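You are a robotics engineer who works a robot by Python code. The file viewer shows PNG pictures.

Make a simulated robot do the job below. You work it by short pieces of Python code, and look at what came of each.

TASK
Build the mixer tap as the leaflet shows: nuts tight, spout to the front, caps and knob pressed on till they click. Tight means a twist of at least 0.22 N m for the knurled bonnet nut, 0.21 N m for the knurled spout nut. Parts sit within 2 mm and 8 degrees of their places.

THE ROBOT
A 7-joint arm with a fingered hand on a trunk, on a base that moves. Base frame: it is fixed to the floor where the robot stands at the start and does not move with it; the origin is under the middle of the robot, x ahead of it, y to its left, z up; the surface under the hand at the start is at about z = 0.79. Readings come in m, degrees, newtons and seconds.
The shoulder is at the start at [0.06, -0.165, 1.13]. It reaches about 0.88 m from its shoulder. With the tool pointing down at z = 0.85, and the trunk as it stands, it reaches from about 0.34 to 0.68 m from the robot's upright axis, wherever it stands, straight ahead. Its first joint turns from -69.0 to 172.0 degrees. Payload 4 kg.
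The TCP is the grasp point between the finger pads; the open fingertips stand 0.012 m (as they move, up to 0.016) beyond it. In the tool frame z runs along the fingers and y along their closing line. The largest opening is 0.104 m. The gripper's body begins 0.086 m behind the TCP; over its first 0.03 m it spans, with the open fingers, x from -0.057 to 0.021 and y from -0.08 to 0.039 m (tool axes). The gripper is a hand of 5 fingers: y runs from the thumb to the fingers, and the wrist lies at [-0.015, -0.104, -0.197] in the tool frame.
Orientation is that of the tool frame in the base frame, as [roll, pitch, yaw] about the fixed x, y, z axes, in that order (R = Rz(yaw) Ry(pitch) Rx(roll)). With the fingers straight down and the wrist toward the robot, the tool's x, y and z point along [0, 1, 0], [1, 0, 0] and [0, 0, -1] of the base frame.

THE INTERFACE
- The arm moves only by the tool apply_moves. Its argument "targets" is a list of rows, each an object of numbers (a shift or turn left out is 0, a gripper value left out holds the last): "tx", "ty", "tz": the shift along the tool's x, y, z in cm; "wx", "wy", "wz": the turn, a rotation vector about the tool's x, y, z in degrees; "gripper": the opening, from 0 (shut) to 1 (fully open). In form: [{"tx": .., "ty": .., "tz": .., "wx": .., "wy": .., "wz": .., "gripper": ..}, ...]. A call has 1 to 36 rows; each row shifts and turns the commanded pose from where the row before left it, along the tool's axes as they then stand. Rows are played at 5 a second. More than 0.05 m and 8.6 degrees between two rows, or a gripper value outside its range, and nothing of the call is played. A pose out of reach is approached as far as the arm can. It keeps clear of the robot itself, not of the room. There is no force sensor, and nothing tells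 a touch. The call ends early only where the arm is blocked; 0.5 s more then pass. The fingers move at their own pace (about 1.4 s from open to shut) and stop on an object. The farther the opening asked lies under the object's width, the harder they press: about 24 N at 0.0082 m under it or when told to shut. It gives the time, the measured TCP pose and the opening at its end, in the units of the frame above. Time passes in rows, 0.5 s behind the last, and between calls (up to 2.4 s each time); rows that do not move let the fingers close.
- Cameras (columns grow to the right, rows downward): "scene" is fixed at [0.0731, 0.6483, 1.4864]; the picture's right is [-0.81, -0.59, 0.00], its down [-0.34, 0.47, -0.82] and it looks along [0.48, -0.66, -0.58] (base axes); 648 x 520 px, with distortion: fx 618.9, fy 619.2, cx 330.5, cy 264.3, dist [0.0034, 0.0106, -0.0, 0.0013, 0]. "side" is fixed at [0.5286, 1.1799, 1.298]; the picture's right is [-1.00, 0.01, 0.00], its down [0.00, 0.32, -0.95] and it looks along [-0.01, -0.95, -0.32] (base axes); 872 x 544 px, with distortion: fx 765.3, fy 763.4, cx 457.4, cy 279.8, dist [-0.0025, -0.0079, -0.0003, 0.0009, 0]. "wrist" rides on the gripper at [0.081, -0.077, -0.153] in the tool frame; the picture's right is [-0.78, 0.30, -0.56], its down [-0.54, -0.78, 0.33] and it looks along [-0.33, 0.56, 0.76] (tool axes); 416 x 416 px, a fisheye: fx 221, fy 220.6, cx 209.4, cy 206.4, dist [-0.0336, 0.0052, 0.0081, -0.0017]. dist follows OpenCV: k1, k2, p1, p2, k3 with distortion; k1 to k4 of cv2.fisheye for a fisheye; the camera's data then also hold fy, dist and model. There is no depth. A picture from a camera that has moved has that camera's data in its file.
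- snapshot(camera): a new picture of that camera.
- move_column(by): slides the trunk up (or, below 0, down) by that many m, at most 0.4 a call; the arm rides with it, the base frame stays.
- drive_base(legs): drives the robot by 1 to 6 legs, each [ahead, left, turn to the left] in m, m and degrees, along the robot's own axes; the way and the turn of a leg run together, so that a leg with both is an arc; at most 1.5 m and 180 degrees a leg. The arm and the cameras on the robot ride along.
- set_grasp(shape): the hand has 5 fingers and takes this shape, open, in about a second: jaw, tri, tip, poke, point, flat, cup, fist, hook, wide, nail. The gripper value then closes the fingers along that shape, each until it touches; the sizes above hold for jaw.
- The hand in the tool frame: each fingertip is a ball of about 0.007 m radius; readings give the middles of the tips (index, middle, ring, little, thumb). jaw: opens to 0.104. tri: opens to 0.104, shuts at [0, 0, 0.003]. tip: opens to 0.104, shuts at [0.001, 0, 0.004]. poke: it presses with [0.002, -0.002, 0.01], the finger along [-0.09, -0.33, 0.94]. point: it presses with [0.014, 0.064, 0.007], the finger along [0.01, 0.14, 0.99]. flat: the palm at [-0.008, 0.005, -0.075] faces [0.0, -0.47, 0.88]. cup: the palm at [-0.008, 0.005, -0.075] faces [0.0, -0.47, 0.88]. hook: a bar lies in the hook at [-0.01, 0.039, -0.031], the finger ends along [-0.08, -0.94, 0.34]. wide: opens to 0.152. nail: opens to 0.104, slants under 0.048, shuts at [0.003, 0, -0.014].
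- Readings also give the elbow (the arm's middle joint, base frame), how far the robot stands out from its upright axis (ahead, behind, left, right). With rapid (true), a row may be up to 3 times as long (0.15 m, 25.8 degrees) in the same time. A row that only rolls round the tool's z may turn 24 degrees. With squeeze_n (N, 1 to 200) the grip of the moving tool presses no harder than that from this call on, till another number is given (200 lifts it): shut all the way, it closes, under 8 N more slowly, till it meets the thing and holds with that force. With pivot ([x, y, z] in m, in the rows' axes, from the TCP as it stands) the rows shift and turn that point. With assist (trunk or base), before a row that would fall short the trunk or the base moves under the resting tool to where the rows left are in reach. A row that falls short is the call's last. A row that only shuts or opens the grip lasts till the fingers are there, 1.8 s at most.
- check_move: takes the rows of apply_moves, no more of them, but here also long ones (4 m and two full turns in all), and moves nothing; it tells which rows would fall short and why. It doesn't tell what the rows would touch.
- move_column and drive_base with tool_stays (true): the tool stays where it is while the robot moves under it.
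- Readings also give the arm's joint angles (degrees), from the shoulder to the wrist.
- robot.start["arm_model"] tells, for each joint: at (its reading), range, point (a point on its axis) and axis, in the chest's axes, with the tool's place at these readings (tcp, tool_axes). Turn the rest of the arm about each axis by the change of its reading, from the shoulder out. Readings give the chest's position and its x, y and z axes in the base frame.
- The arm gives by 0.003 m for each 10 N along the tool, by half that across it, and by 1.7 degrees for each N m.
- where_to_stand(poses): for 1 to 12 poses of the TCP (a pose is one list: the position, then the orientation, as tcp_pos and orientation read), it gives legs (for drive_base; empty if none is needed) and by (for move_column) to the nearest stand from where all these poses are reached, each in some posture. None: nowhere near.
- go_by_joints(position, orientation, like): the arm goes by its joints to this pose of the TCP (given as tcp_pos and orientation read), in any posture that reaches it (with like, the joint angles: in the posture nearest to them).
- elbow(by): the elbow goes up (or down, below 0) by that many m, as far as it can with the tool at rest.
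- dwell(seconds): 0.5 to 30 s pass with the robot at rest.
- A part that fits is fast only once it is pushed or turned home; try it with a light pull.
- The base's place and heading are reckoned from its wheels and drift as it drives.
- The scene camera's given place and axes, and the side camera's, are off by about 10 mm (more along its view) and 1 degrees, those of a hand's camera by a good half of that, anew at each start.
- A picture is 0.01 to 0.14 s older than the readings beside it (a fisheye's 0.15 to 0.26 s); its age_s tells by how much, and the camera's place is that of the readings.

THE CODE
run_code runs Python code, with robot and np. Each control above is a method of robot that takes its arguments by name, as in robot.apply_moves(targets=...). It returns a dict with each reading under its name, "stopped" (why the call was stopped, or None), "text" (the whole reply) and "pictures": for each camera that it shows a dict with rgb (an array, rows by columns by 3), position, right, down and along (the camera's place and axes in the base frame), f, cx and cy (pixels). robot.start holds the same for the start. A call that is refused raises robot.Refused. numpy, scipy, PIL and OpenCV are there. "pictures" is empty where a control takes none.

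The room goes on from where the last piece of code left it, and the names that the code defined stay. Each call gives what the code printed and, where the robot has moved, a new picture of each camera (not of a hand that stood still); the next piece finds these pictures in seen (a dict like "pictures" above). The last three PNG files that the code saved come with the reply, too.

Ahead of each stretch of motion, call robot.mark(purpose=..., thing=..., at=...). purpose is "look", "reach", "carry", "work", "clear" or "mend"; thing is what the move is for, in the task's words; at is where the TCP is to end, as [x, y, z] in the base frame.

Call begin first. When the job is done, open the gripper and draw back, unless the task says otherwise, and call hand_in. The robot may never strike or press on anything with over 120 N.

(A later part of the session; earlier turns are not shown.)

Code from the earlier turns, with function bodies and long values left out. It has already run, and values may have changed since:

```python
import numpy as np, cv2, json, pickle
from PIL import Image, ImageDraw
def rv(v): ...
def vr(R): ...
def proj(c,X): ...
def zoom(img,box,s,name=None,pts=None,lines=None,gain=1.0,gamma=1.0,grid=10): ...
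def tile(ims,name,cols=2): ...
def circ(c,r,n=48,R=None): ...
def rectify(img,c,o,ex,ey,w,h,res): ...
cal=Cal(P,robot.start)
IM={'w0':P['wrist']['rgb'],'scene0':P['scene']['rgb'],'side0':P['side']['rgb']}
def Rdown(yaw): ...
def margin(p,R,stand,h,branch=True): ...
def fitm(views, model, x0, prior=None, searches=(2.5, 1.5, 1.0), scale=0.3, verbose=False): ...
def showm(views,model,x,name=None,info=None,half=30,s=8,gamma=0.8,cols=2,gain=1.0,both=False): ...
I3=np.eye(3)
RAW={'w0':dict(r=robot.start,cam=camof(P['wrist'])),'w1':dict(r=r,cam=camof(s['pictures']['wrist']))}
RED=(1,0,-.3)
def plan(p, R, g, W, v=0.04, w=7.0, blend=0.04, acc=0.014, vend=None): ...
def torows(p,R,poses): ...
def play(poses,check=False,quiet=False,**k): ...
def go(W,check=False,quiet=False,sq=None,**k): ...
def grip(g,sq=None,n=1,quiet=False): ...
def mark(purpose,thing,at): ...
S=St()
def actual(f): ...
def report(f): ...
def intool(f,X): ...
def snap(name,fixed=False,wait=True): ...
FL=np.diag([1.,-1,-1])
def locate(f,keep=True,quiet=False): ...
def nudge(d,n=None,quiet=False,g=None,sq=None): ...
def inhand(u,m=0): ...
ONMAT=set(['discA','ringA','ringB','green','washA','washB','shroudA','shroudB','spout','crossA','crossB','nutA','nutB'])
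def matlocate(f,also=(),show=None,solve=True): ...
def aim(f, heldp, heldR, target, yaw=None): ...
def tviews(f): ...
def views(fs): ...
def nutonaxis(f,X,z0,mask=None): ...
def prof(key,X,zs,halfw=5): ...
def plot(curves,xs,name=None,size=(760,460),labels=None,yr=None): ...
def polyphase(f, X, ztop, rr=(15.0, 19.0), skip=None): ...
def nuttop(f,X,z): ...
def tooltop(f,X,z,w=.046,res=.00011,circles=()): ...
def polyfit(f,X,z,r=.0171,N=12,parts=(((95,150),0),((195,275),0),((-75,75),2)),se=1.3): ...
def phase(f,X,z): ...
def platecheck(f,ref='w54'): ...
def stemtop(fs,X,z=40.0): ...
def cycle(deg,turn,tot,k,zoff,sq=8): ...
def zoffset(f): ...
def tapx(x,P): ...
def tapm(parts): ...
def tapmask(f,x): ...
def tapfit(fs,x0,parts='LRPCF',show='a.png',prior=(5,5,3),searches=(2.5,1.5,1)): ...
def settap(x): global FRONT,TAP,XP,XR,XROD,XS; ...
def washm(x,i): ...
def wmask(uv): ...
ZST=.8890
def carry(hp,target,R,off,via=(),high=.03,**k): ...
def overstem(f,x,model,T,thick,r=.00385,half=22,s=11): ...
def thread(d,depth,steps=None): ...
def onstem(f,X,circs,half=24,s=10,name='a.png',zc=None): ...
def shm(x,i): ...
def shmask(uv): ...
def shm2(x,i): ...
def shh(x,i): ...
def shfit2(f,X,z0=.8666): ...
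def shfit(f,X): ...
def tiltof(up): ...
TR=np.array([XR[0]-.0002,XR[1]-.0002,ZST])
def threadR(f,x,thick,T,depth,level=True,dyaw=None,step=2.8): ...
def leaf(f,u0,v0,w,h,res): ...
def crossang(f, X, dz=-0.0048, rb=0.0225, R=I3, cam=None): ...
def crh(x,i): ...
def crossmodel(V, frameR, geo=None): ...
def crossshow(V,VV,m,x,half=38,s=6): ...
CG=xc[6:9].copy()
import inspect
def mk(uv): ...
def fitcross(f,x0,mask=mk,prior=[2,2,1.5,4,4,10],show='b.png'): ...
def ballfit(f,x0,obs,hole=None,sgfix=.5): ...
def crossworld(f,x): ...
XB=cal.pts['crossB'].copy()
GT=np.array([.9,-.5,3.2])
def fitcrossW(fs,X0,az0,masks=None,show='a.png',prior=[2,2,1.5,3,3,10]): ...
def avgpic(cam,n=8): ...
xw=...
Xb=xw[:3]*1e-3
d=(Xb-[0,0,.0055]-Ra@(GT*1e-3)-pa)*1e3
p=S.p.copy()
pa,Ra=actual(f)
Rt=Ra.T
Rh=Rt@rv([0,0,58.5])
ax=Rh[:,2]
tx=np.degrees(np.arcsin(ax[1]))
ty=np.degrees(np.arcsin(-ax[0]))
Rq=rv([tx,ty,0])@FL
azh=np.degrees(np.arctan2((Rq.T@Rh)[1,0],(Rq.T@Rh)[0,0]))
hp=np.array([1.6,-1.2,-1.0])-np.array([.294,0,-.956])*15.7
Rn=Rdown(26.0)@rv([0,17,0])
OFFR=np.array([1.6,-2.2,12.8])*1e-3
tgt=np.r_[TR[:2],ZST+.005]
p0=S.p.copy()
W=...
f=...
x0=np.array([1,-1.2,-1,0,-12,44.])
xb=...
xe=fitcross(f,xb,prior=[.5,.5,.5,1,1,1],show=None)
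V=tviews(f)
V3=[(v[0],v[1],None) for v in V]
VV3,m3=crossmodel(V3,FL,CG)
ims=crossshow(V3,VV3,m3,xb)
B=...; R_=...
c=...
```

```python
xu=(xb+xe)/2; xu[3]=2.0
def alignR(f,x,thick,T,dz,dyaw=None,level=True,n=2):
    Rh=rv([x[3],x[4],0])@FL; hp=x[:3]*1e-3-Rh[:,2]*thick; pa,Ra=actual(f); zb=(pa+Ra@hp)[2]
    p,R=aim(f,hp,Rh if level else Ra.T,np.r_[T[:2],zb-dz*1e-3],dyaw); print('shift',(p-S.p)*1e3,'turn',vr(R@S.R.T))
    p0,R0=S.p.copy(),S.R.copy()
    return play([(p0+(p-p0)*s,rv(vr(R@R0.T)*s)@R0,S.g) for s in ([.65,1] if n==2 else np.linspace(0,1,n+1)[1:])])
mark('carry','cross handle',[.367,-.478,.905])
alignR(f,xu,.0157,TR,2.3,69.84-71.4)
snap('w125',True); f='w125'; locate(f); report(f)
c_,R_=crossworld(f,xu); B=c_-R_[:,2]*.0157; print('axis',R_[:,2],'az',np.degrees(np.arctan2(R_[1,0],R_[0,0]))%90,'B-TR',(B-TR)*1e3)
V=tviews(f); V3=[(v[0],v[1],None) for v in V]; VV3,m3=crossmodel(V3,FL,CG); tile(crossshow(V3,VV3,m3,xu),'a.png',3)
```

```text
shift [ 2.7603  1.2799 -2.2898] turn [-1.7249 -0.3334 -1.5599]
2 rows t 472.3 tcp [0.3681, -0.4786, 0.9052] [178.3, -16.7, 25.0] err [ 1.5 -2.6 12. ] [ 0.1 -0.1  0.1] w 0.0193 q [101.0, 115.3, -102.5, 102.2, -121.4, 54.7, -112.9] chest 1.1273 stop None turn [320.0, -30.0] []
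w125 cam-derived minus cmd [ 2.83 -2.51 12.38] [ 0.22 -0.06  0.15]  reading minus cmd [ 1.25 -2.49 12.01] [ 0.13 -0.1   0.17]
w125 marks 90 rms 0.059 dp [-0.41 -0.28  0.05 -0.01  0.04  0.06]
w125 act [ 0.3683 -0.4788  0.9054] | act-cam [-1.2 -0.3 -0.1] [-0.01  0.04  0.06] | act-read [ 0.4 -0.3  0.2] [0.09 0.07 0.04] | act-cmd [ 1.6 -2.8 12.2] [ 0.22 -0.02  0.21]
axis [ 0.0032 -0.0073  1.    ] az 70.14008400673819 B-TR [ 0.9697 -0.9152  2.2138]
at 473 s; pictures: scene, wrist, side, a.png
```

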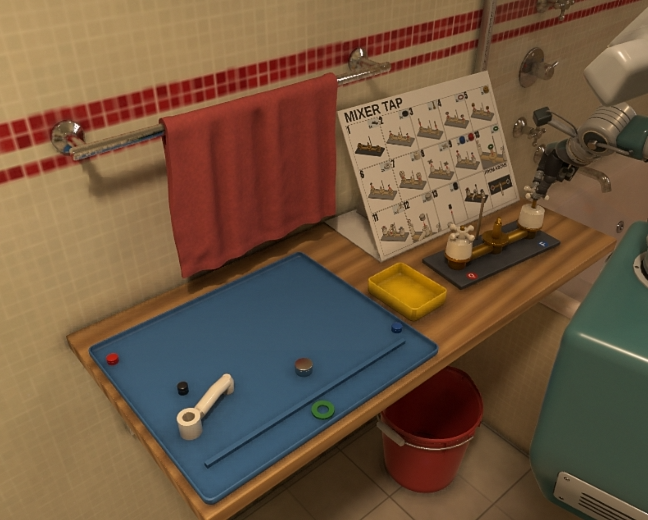

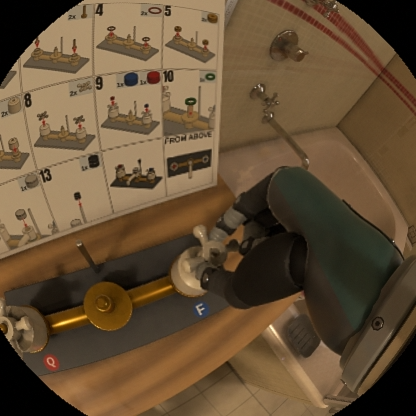

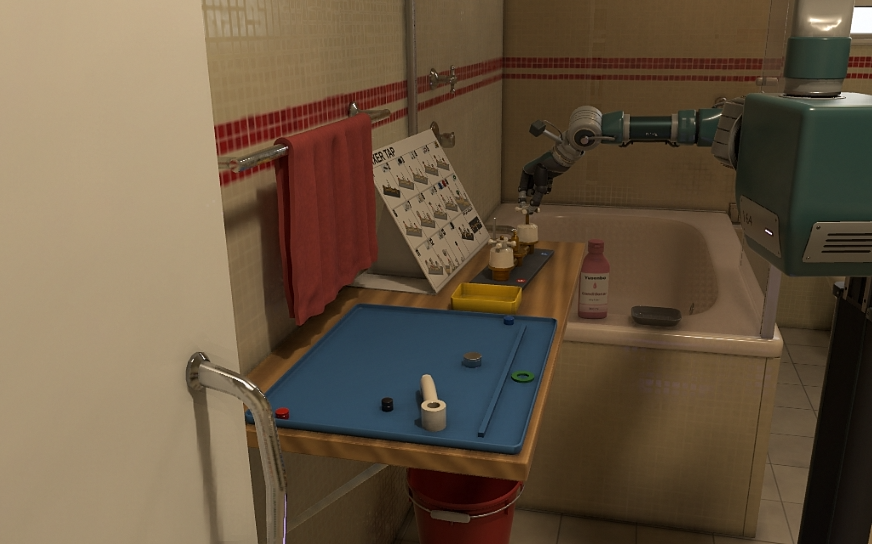

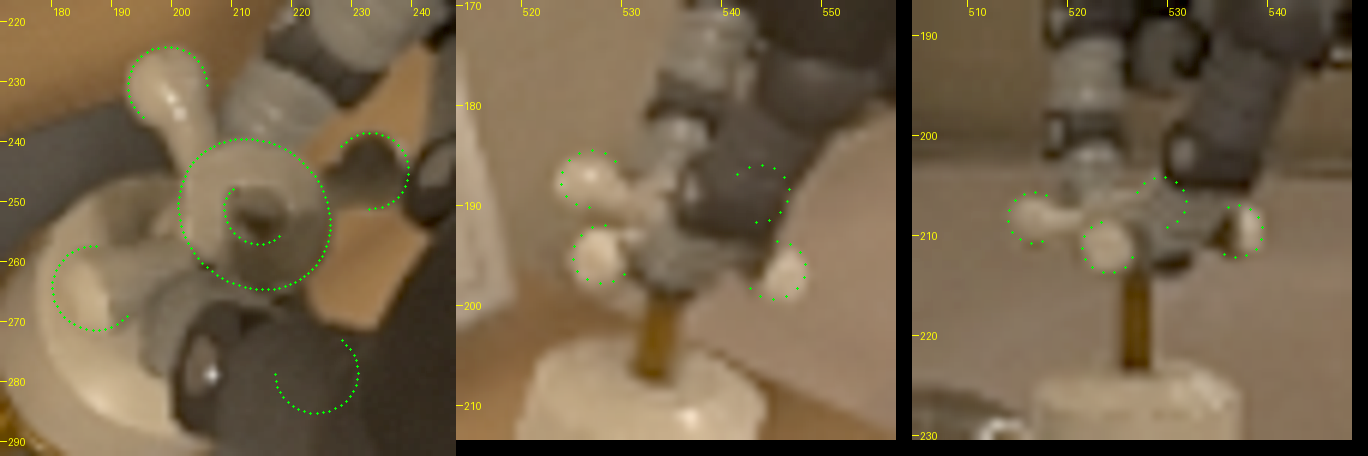

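```python
thread([-.75,.7],8.5)
snap('w126',True); f='w126'; locate(f); report(f)
c_,R_=crossworld(f,xu); B=c_-R_[:,2]*.0157; print('axis',R_[:,2],'az',np.degrees(np.arctan2(R_[1,0],R_[0,0]))%90,'B-TR',(B-TR)*1e3)
V=tviews(f); V3=[(v[0],v[1],None) for v in V]; VV3,m3=crossmodel(V3,FL,CG); tile(crossshow(V3,VV3,m3,xu),'a.png',3)
```

```text
5 rows t 474.2 tcp [0.3678, -0.477, 0.897] [178.3, -16.7, 25.1] err [ 1.9 -1.7 12.3] [ 0.1 -0.1  0.2] w 0.0193 q [100.6, 115.4, -103.7, 102.5, -122.2, 53.4, -111.9] chest 1.1273 stop None turn [360.0, -30.0] []
w126 cam-derived minus cmd [ 2.55 -2.04 12.15] [ 0.18 -0.08  0.23]  reading minus cmd [ 1.9  -1.59 12.31] [ 0.13 -0.1   0.17]
w126 marks 89 rms 0.054 dp [-1.03 -0.12  0.16  0.02  0.06 -0.02]
w126 act [ 0.3671 -0.4773  0.8971] | act-cam [-1.4  0.1  0.2] [ 0.02  0.06 -0.02] | act-read [-0.7 -0.4  0.1] [0.07 0.08 0.04] | act-cmd [ 1.2 -1.9 12.4] [ 0.2  -0.02  0.2 ]
axis [ 0.0033 -0.007   1.    ] az 70.13517186710091 B-TR [-0.2238  0.621  -6.1422]
at 475 s; pictures: scene, wrist, side, a.png
```

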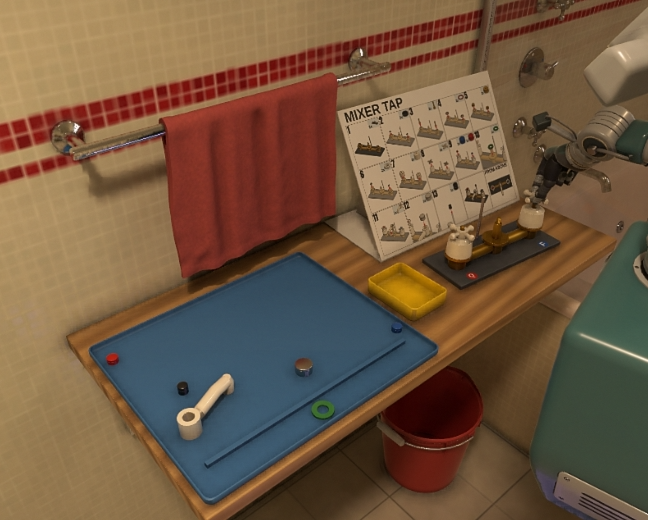

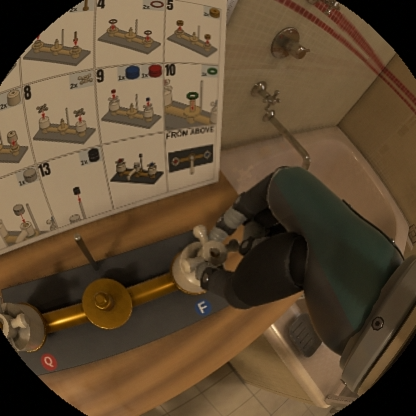

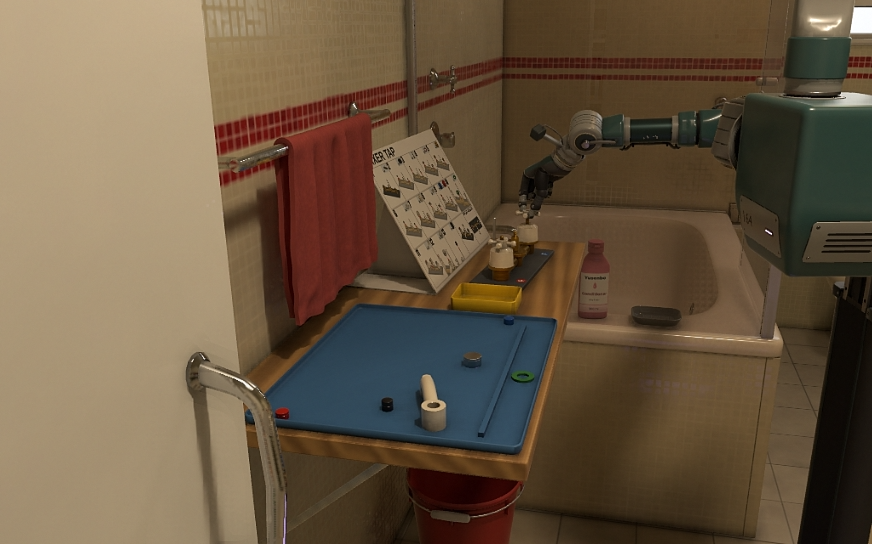

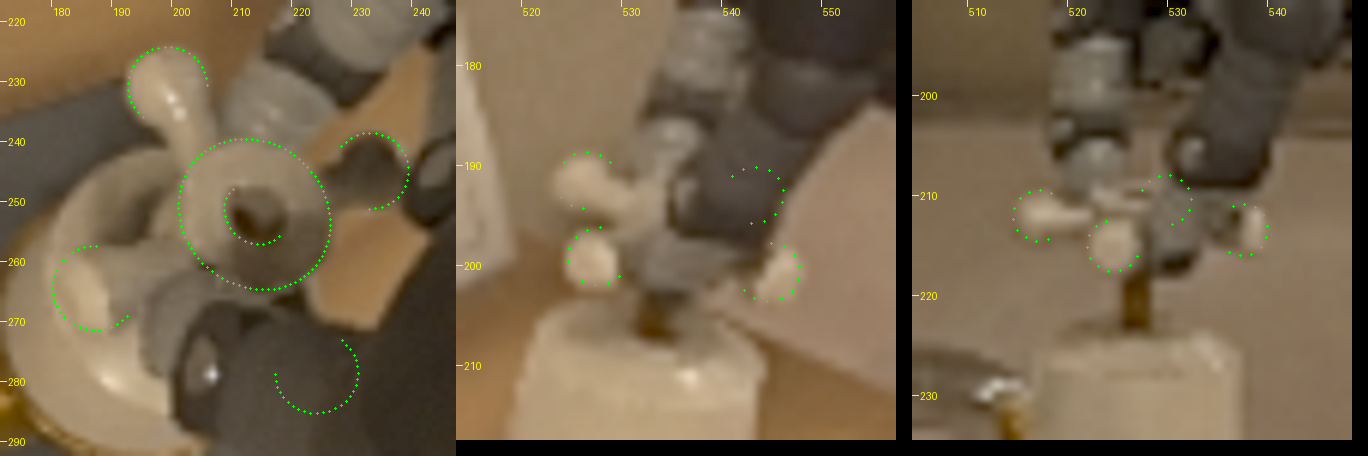

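```python
mark('carry','cross handle',[.3671,-.4777,.882])
nudge([.1,-.3,-15.4],4)
snap('w127',True); f='w127'; locate(f); report(f)
c_,R_=crossworld(f,xu); B=c_-R_[:,2]*.0157; print('top',c_,'axis',R_[:,2],'az',np.degrees(np.arctan2(R_[1,0],R_[0,0]))%90,'B-TR',(B-TR)*1e3)
V=tviews(f); V3=[(v[0],v[1],None) for v in V]; VV3,m3=crossmodel(V3,FL,CG); tile(crossshow(V3,VV3,m3,xu),'a.png',3)
```

```text
4 rows t 475.8 tcp [0.3671, -0.4779, 0.8826] [178.3, -16.7, 25.1] err [ 1.1 -2.3 13.3] [ 0.1 -0.1  0.2] w 0.0191 q [101.4, 115.3, -106.5, 101.8, -123.5, 51.4, -111.0] chest 1.127 stop None turn [360.0, -30.0] []
w127 cam-derived minus cmd [ 2.35 -3.31 14.09] [ 0.08 -0.04  0.23]  reading minus cmd [ 1.   -2.19 13.31] [ 0.13 -0.1   0.17]
w127 marks 86 rms 0.057 dp [-0.35 -0.11 -0.52  0.12 -0.   -0.03]
w127 act [ 0.3673 -0.4785  0.8825] | act-cam [-1.   0.5 -0.9] [ 0.12 -0.   -0.03] | act-read [ 0.3 -0.7 -0.1] [0.07 0.06 0.04] | act-cmd [ 1.3 -2.9 13.2] [ 0.2  -0.04  0.21]
top [ 0.3661 -0.4786  0.8839] axis [ 0.003 -0.007  1.   ] az 70.13868711785395 B-TR [  0.015   -0.5993 -20.7557]
at 476 s; pictures: scene, wrist, side, a.png
```

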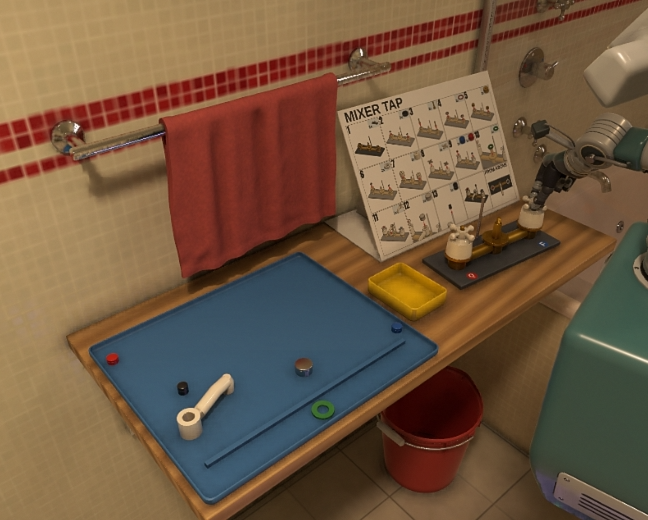

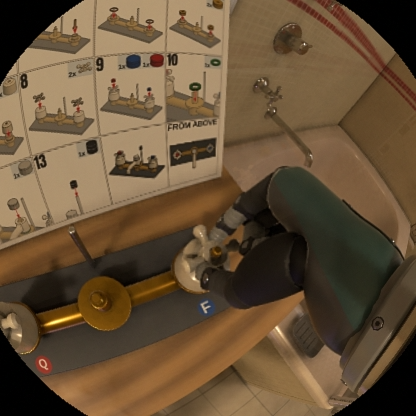

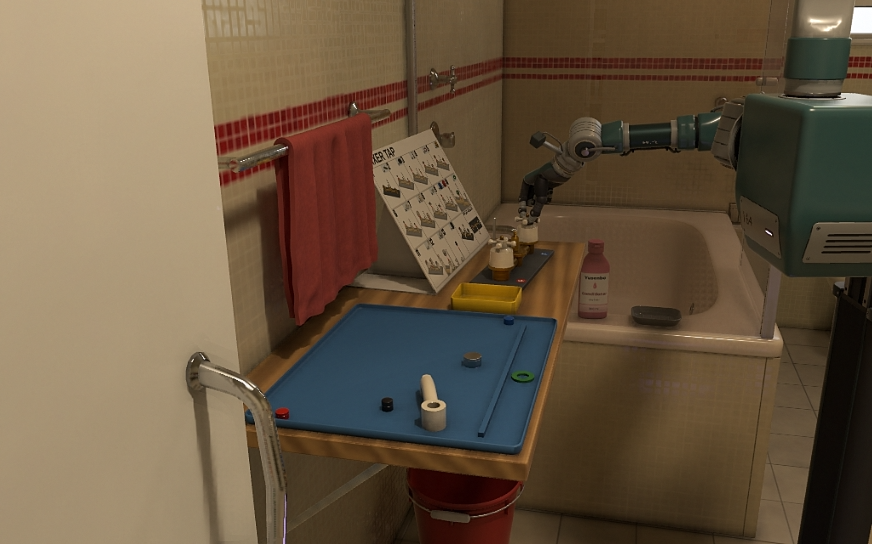

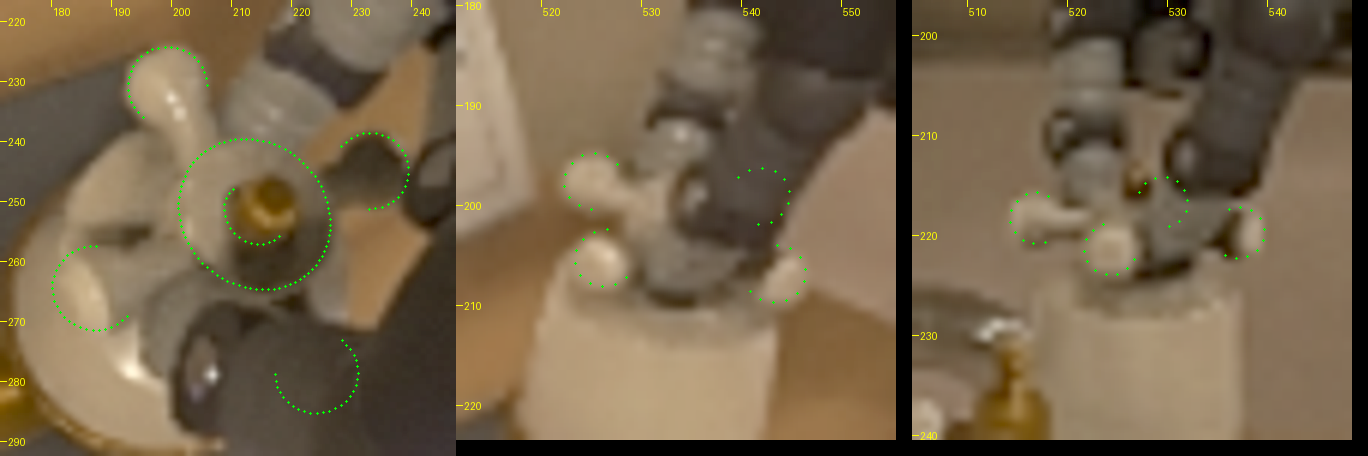

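```python
mark('clear','cross handle',[.3673,-.4785,.914])
grip(.33,sq=7,n=1)
nudge([0,0,32],3)
snap('w128',True); f='w128'; locate(f); report(f)
xw=fitcrossW([f,'scene'+f,'side'+f],np.r_[TR[:2],.884],70)
```

```text
1 rows t 478.0 tcp [0.367, -0.4778, 0.8824] [178.3, -16.7, 25.1] err [ 1.  -2.2 13.1] [ 0.1 -0.1  0.2] w 0.0344 q [101.4, 115.2, -106.5, 101.8, -123.5, 51.4, -111.0] chest 1.127 stop None turn [360.0, -30.0] []
3 rows t 479.1 tcp [0.3666, -0.4774, 0.914] [178.3, -16.6, 25.1] err [ 0.6 -1.8 12.7] [ 0.1 -0.   0.2] w 0.0345 q [100.5, 115.5, -100.6, 102.8, -120.6, 56.0, -113.5] chest 1.127 stop None turn [320.0, -30.0] []
w128 cam-derived minus cmd [ 1.59 -1.91 13.23] [ 0.19 -0.03  0.21]  reading minus cmd [ 0.6  -1.99 12.81] [ 0.13 -0.1   0.17]
w128 marks 91 rms 0.059 dp [ 0.01 -0.06  0.    0.    0.03 -0.02]
w128 act [ 0.3671 -0.4776  0.9143] | act-cam [-0.5 -0.1 -0.2] [ 0.    0.03 -0.02] | act-read [ 0.5 -0.   0.2] [0.07 0.09 0.01] | act-cmd [ 1.1 -2.  13. ] [ 0.19 -0.    0.18]
cross [ 366.13 -478.51  883.29    0.79    0.03   69.45] [0.12 0.2  0.27 0.65 0.64 0.36] 0.36
at 480 s; pictures: scene, wrist, side, a.png
```

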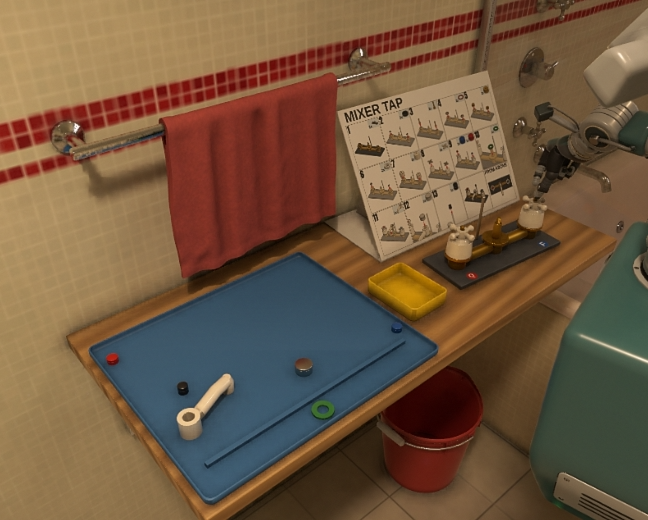

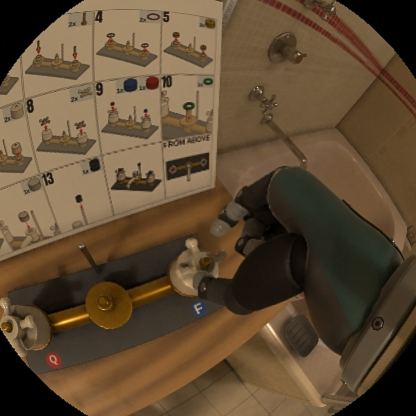

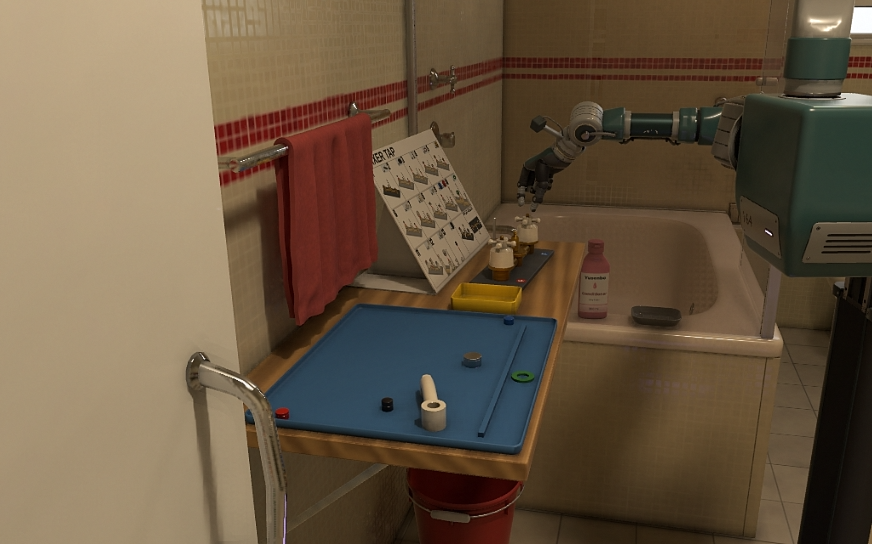

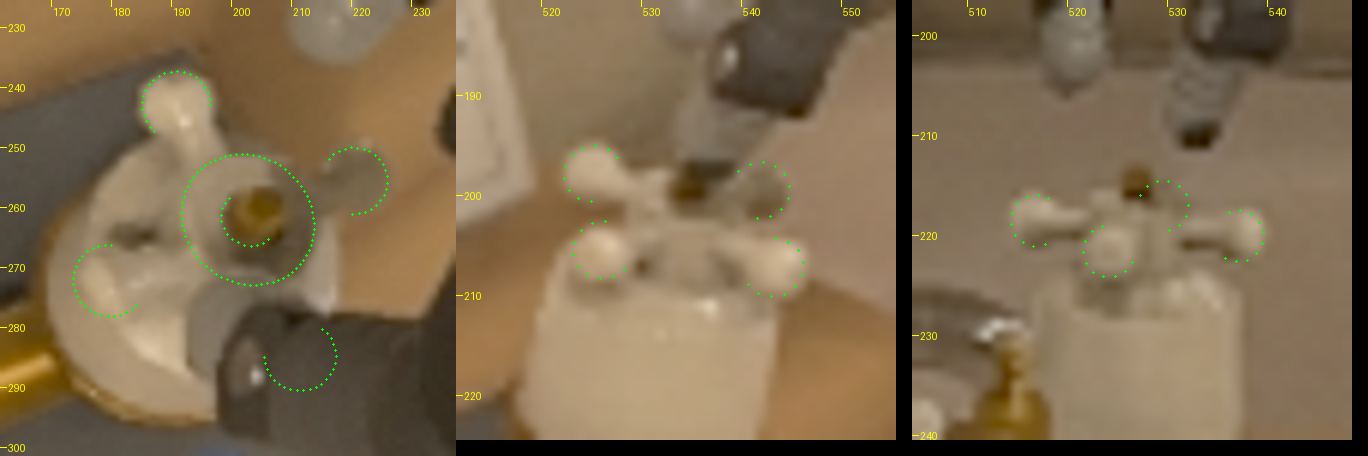

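```python
def bestviews(X,n=4,fs=None,r=.01):
    out=[]
    for k in (fs or cal.frames):
        if k not in IM: continue
        c=cal.cam(k); u=proj(c,X); d=np.linalg.norm(X-c['pos']); rp=r/d*221
        if np.hypot(u[0]-208,u[1]-208)<225-rp and u.min()>rp+3 and u.max()<412-rp and not inhand(u,rp): out.append((round(float(d),3),k))
    return sorted(out)[:n]
ims=[]
for n in ['bluecap','redcap','knob','snut']:
    X=cal.pts[n]; bv=bestviews(X,5); print(n,X,bv)
    for d,k in bv:
        u=proj(cal.cam(k),X-[0,0,.004]); ims.append(zoom(IM[k],(u[0]-20,u[1]-20,u[0]+20,u[1]+20),8,gamma=.6))
tile(ims,'a.png',5)
```

```text
bluecap [ 0.4359 -0.0646  0.8039] [(0.184, 'w52'), (0.185, 'w33'), (0.2, 'w32'), (0.208, 'w34'), (0.213, 'w51')]
redcap [0.7614 0.2667 0.8036] [(0.166, 'w78'), (0.199, 'w77'), (0.202, 'w117'), (0.231, 'w116'), (0.297, 'w13')]
knob [0.6235 0.2458 0.8072] [(0.147, 'w117'), (0.161, 'w107'), (0.183, 'w116'), (0.201, 'w13'), (0.207, 'w106')]
snut [0.5038 0.104  0.8086] [(0.131, 'w40'), (0.146, 'w12'), (0.147, 'w39'), (0.154, 'w96'), (0.161, 'w41')]
at 480 s; pictures: a.png
```

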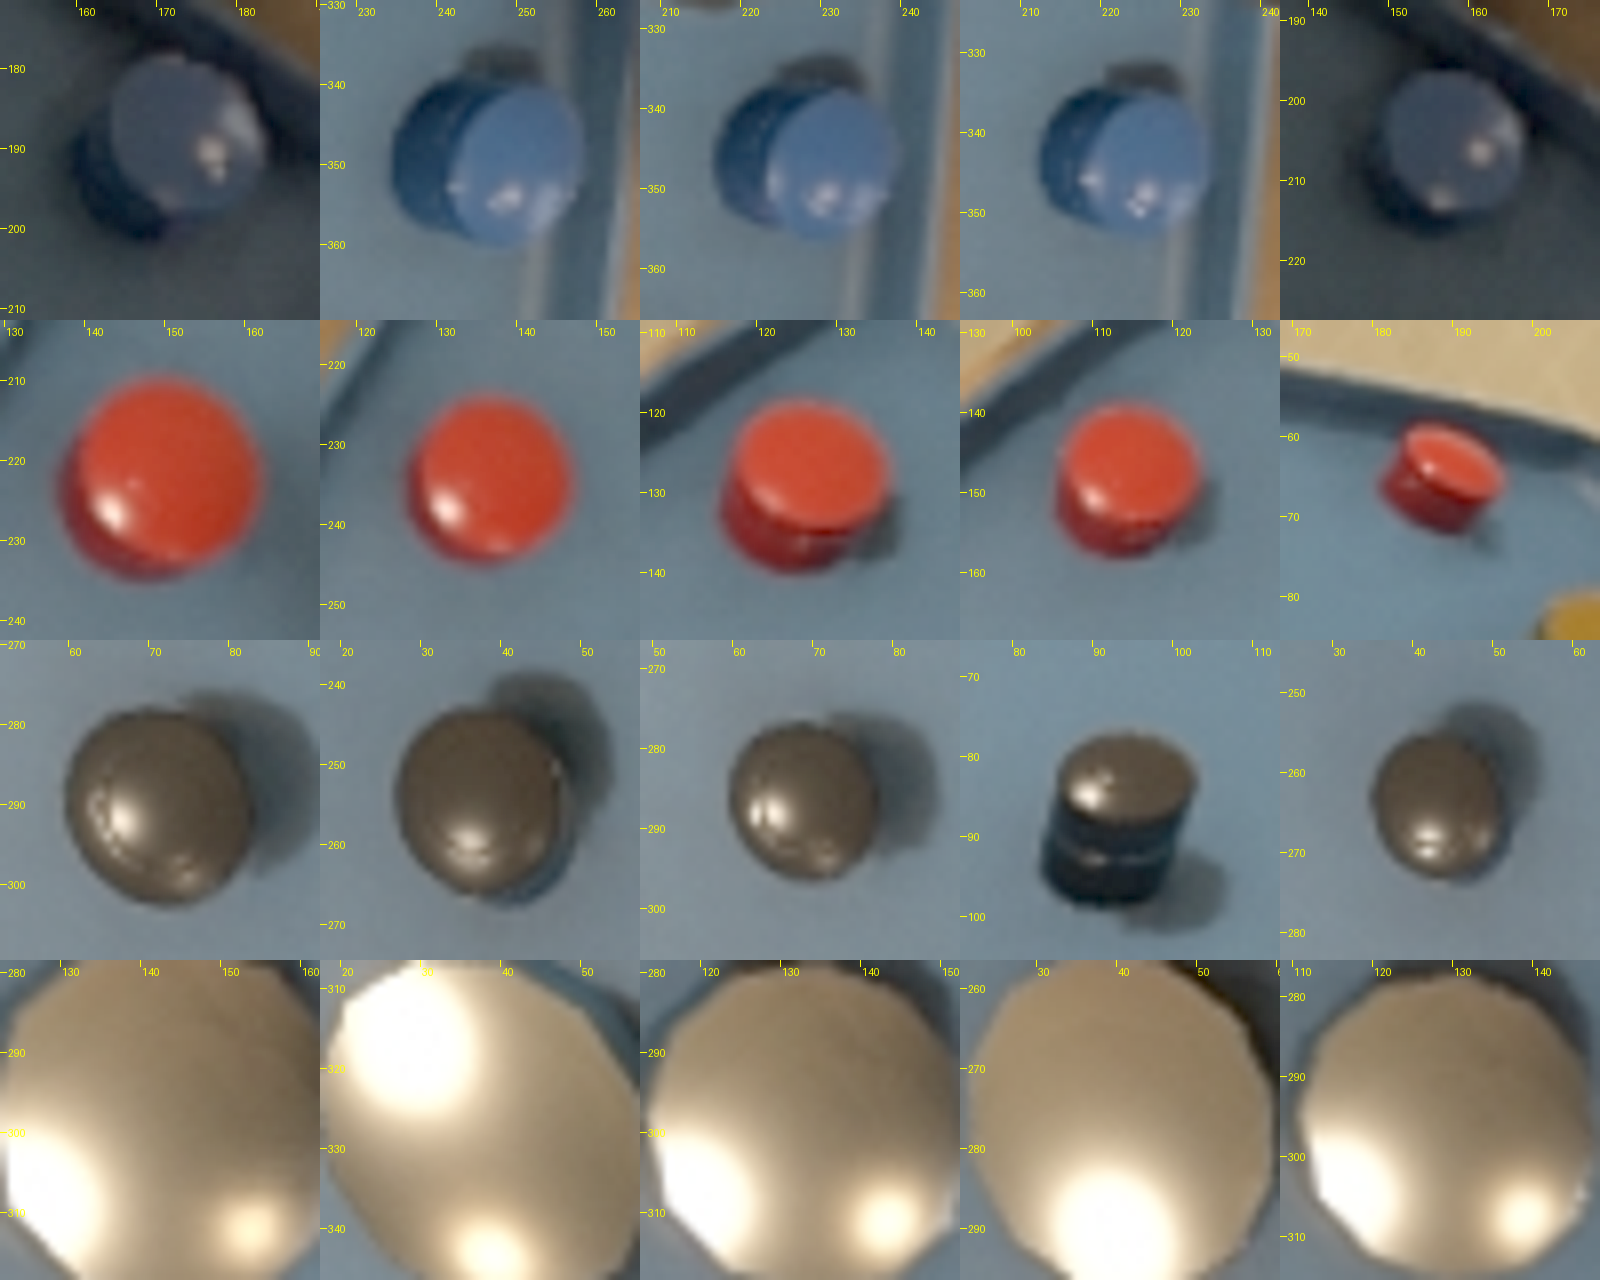

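```python
def cylm(kw={},kwtop=None):
    def m(x,i):
        r,h=x[3]*1e-3,x[4]*1e-3
        E=[dict(r=r,z=0,a=(95,265),**kw),dict(r=r,z=-h,a=(-80,80),**kw),dict(r=r,z=0,a=(-75,75),**(kwtop or {}))]+[dict(r=r,z=(-h*.85,-h*.15),side=s,**kw) for s in(1,-1)]
        return np.array(x[:3])*1e-3,I3,E
    return m
ims=[]
CY={}
for n,fs,kw,kt,x0 in [('redcap',['w78','w77','w117','w116','w13','sceneA121','sideA121'],dict(w=RED,pol=-1),dict(w=(1,0,0),pol=-1),(8.5,9.5)),
                ('bluecap',['w52','w33','w32','w34','w51','sceneA121','sideA121'],dict(),dict(pol=-1),(8.5,9.5)),
                ('knob',['w117','w107','w116','w13','w106','sceneA121','sideA121'],dict(pol=1),dict(pol=-1,wt=.5),(7.5,15))]:
    V=views(fs); m=cylm(kw,kt); X=cal.pts[n]*1e3
    x,inf=fitm(V,m,[X[0],X[1],794.1+x0[1],*x0],prior=[3,3,3,1,3],searches=(2.5,1.5,1)); CY[n]=x
    print(n,x.round(2),inf['sd'].round(2),round(inf['rms'],2),'bottom',x[2]-x[4])
    ims+=showm(V,m,x,half=16,s=7,gamma=.6)
tile(ims,'a.png',7)
```

```text
redcap [761.48 266.95 804.1    8.88   6.63] [0.07 0.05 0.11 0.04 0.28] 0.31 bottom 797.4698022946985
bluecap [435.81 -65.63 803.96   8.91   9.78] [0.07 0.13 0.17 0.04 0.12] 0.24 bottom 794.1833654671332
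knob [623.31 245.94 807.52   7.97  12.94] [0.05 0.05 0.12 0.04 0.21] 0.33 bottom 794.5777681957692
at 480 s; pictures: a.png
```

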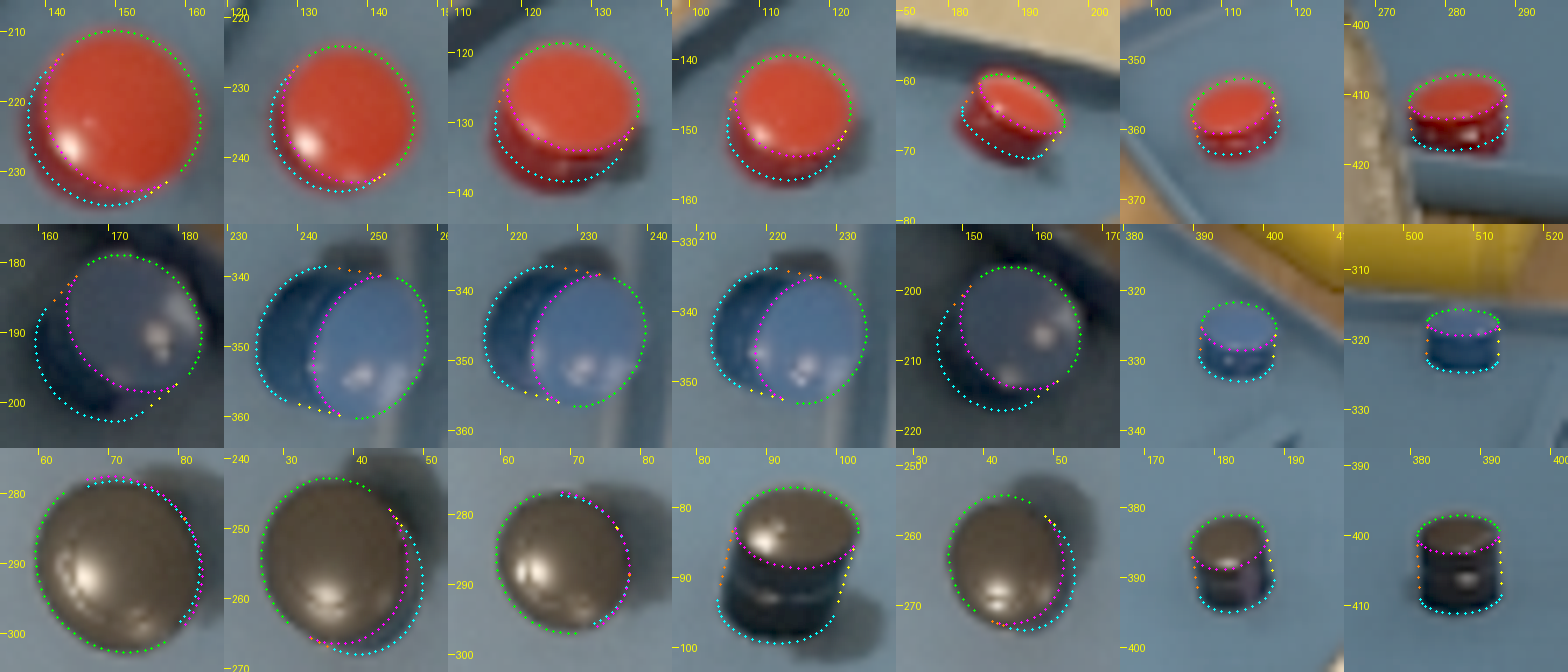

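```python
a=zoom(IM['w127'],(0,30,230,260),6,gamma=.8,grid=0); a.save('b.png')
b=zoom(IM['w120'],(50,80,290,210),7,gamma=.8,grid=0); b.save('c.png')
```

```text
at 480 s; pictures: b.png, c.png
```

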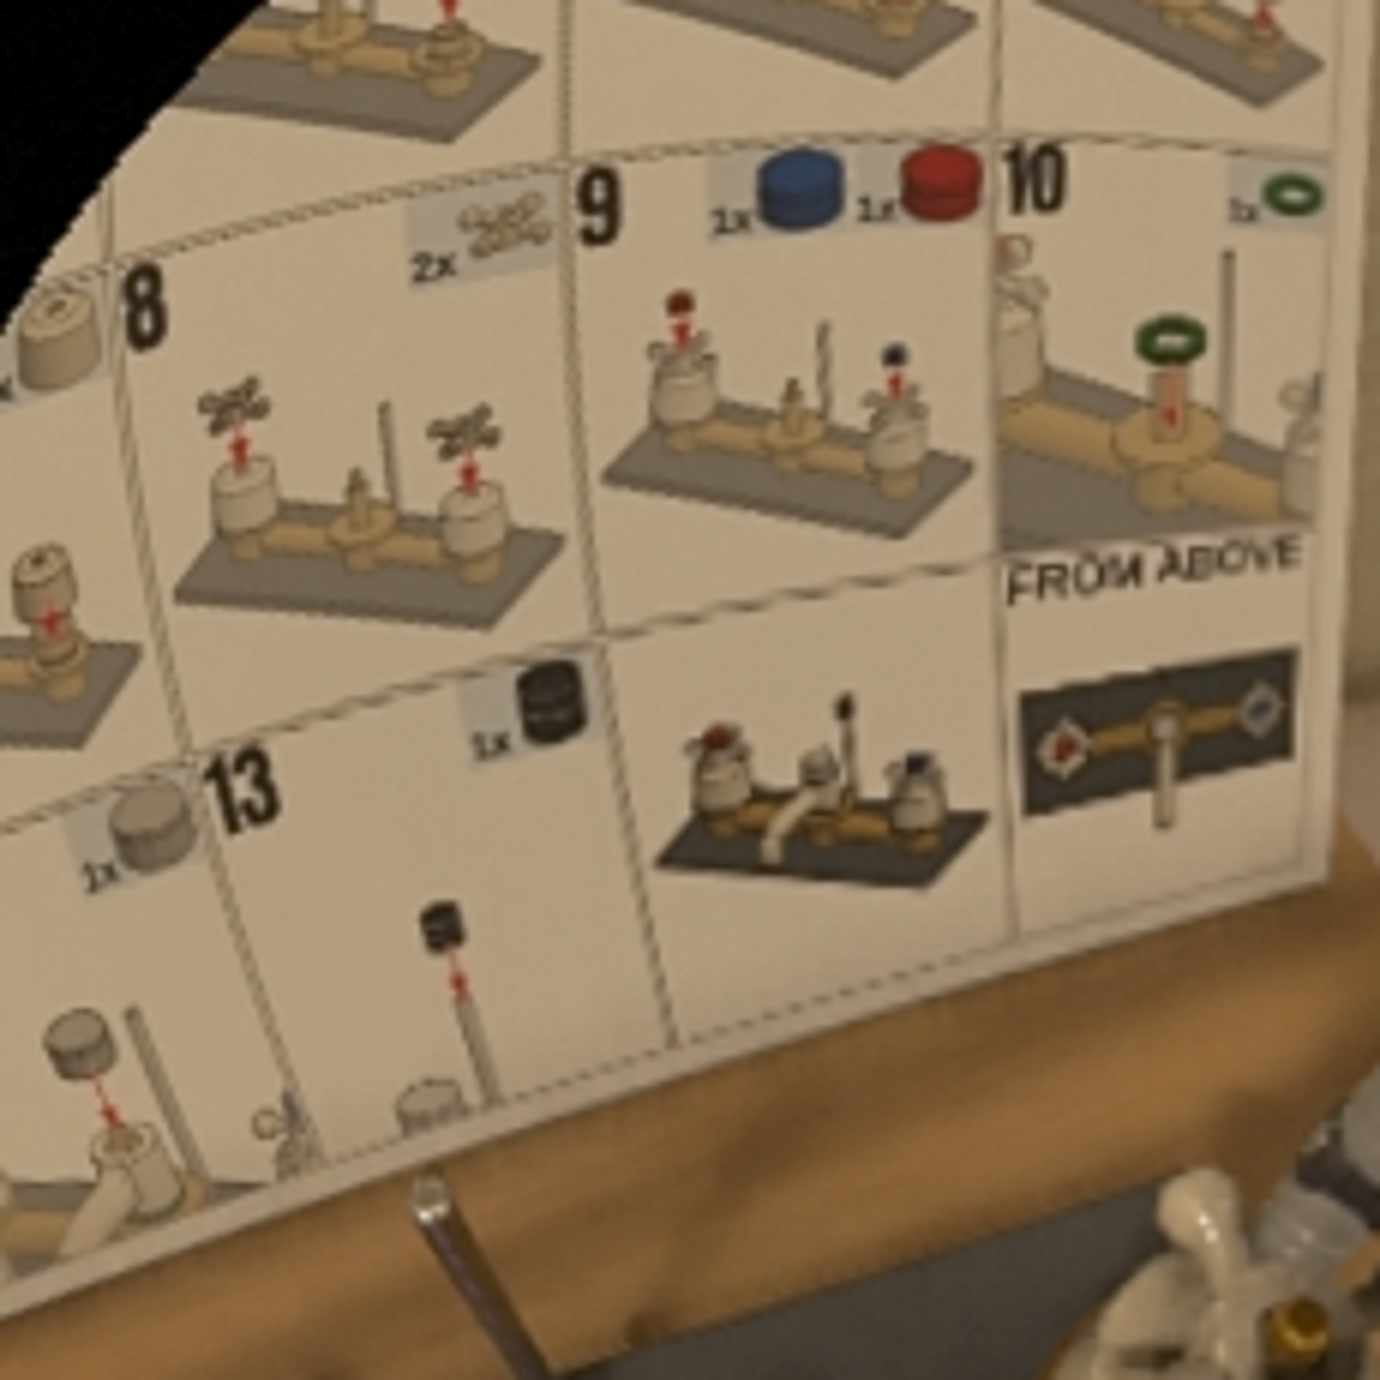

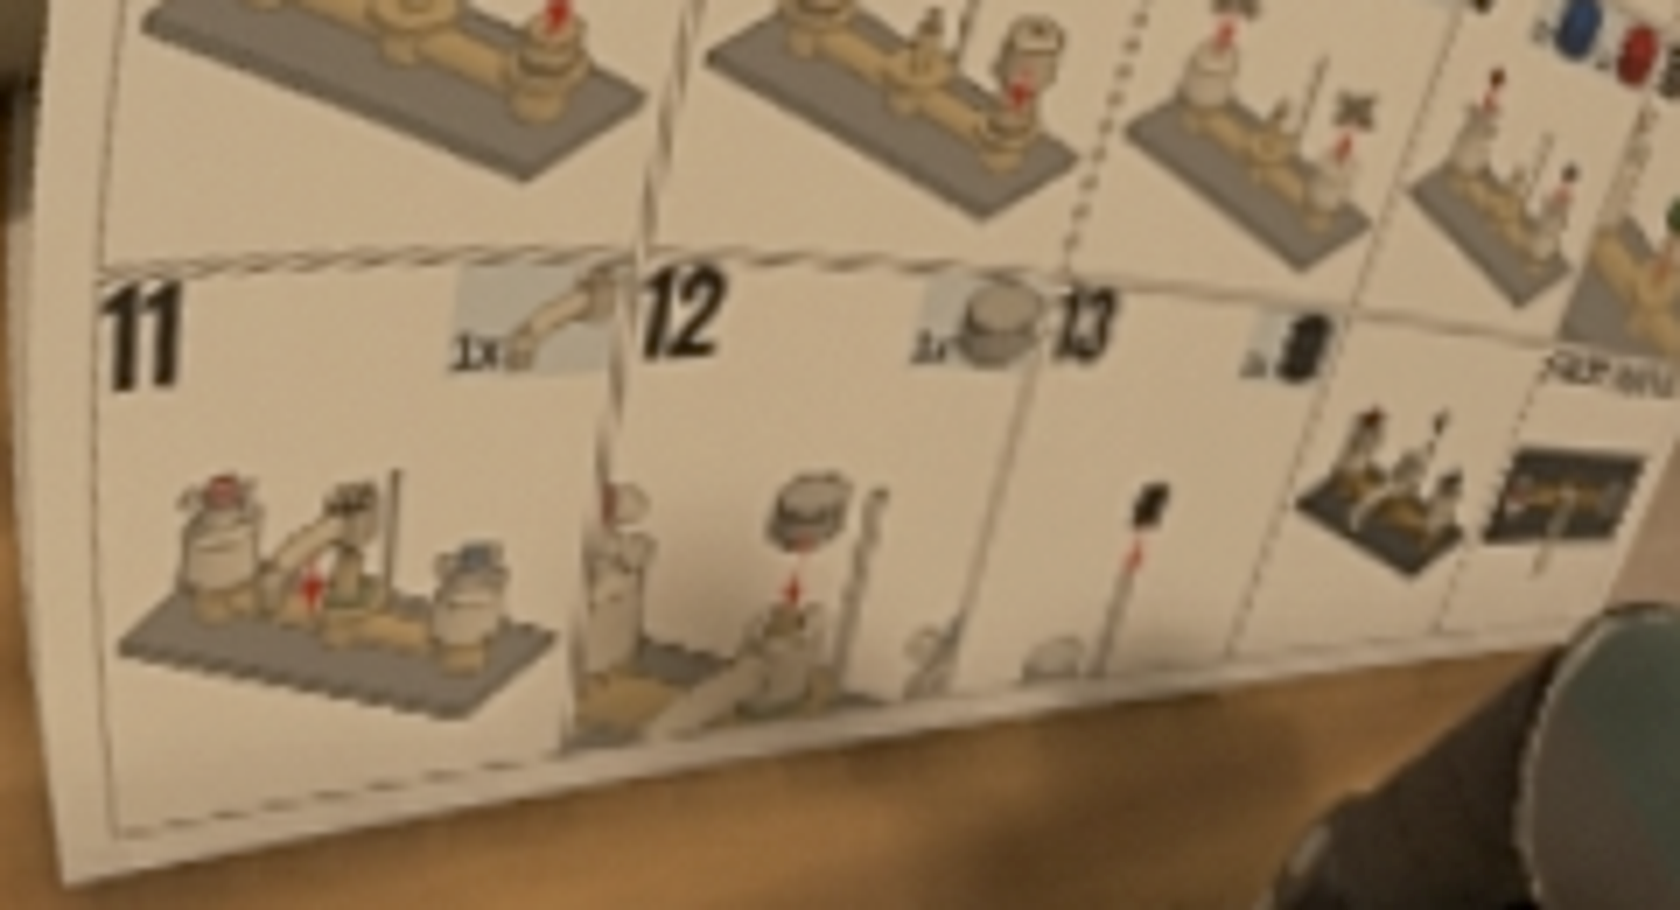

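```python
cal.pts['bluecap']=CY['bluecap'][:3]*1e-3; cal.pts['redcap']=CY['redcap'][:3]*1e-3; cal.pts['knob']=CY['knob'][:3]*1e-3
def top(f,X,z,half=.05,res=.00022,rings=(.009,.016,.023,.030)):
    im,c=views([f])[0]
    o=np.array([X[0]+half,X[1]+half,z]); R=rectify(im,c,o,[0,-1,0],[-1,0,0],2*half,2*half,res)
    I=Image.fromarray((np.clip(R/255.,0,1)**.65*255).astype(np.uint8)); d=ImageDraw.Draw(I); m=half/res
    for r in rings: d.ellipse([m-r/res,m-r/res,m+r/res,m+r/res],outline=(0,255,0))
    d.text((5,5),f+' up=+x left=+y',fill=(255,255,0)); return I
tile([top(k,cal.pts['bluecap'],.7945) for k in ('w33','w51','sceneA121')]+[top(k,cal.pts['redcap'],.7945) for k in ('w78','w117','sceneA121')],'a.png',3)
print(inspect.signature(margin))
for n in('bluecap','redcap'):
    print(n,[(y,round(float(margin(cal.pts[n],Rdown(y),(0.0167,0.164,0),1.128)[0]))) for y in range(-30,181,15)])
```

```text
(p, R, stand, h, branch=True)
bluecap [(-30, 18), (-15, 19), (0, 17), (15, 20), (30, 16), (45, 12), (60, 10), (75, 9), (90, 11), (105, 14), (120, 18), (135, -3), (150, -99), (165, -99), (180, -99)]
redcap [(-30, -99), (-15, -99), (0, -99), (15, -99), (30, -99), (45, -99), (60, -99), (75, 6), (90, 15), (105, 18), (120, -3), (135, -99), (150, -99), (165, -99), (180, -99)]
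at 480 s; pictures: a.png
```

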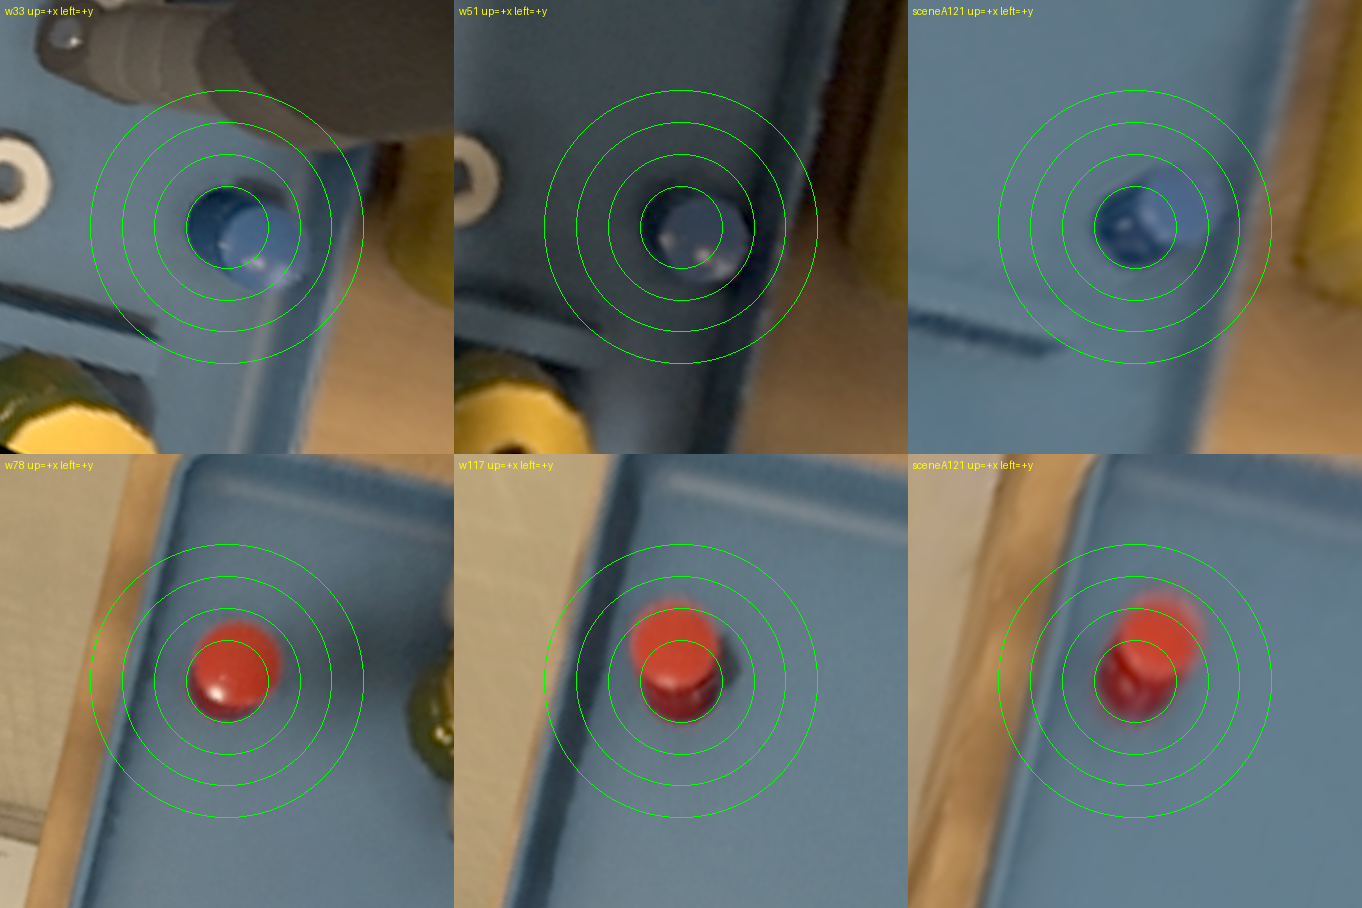

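```python
XC=cal.pts['bluecap'].copy(); Rn=Rdown(90); OFFM=np.array([2.8,-2.3,12.7])*1e-3
pg=np.r_[XC[:2],.8052]-Rn@np.array([-.3,.5,0])*1e-3
mark('reach','blue cap',pg)
S.r=robot.set_grasp(shape='tri'); S.g=1.0
ph=pg+[0,0,.02]-OFFM
W=[(S.p+[0.003,.03,.025],None,.8),(np.array([.40,-.25,.93]),Rdown(50)@rv([0,4,0]),.45),(ph+[0,-.005,.035],Rn,.27),(ph,Rn,.27)]
c=robot.check_move(targets=torows(S.p,S.R,plan(S.p,S.R,S.g,W))); print(c['text'])
if 'every row' in c['text']:
    go(W)
    snap('w129',True); f='w129'; matlocate(f,solve=False); print(RAW[f]['r']['fingertips'])
```

```text
every row is in reach
fingertips at the last pose, as now bent (base frame): [[0.493, -0.057, 0.822], [0.487, -0.074, 0.821], [0.428, -0.09, 0.88], [0.427, -0.101, 0.887], [0.376, -0.065, 0.823]]
19 rows t 484.9 tcp [0.4356, -0.0641, 0.8229] [179.8, 0.1, 89.7] err [ 3.1 -1.1 10.4] [-0.1 -0.2 -0.3] w 0.0267 q [82.3, 78.9, -106.4, 135.7, -145.9, 59.9, -105.3] chest 1.1294 stop None turn [310.0, -30.0] []
w129 cam-derived minus cmd [ 3.67  0.23 11.35] [-0.06  0.03 -0.18]  reading minus cmd [ 3.09 -1.07 10.7 ] [-0.  -0.2 -0.3]
w129 {}
w129 too few marks 0
w129 act [ 0.4359 -0.0635  0.8235] | act-cam [-0.3 -0.6 -0.3] [0. 0. 0.] | act-read [0.3 0.6 0.3] [-0.06  0.23  0.12] | act-cmd [ 3.4 -0.4 11. ] [-0.06  0.03 -0.18]
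[[0.009, 0.0204, 0.0041], [-0.0092, 0.0211, 0.0038], [-0.0247, -0.0071, -0.0555], [-0.0363, -0.0084, -0.0615], [-0.0005, -0.0224, 0.0031]]
at 485 s; pictures: scene, wrist, side
```

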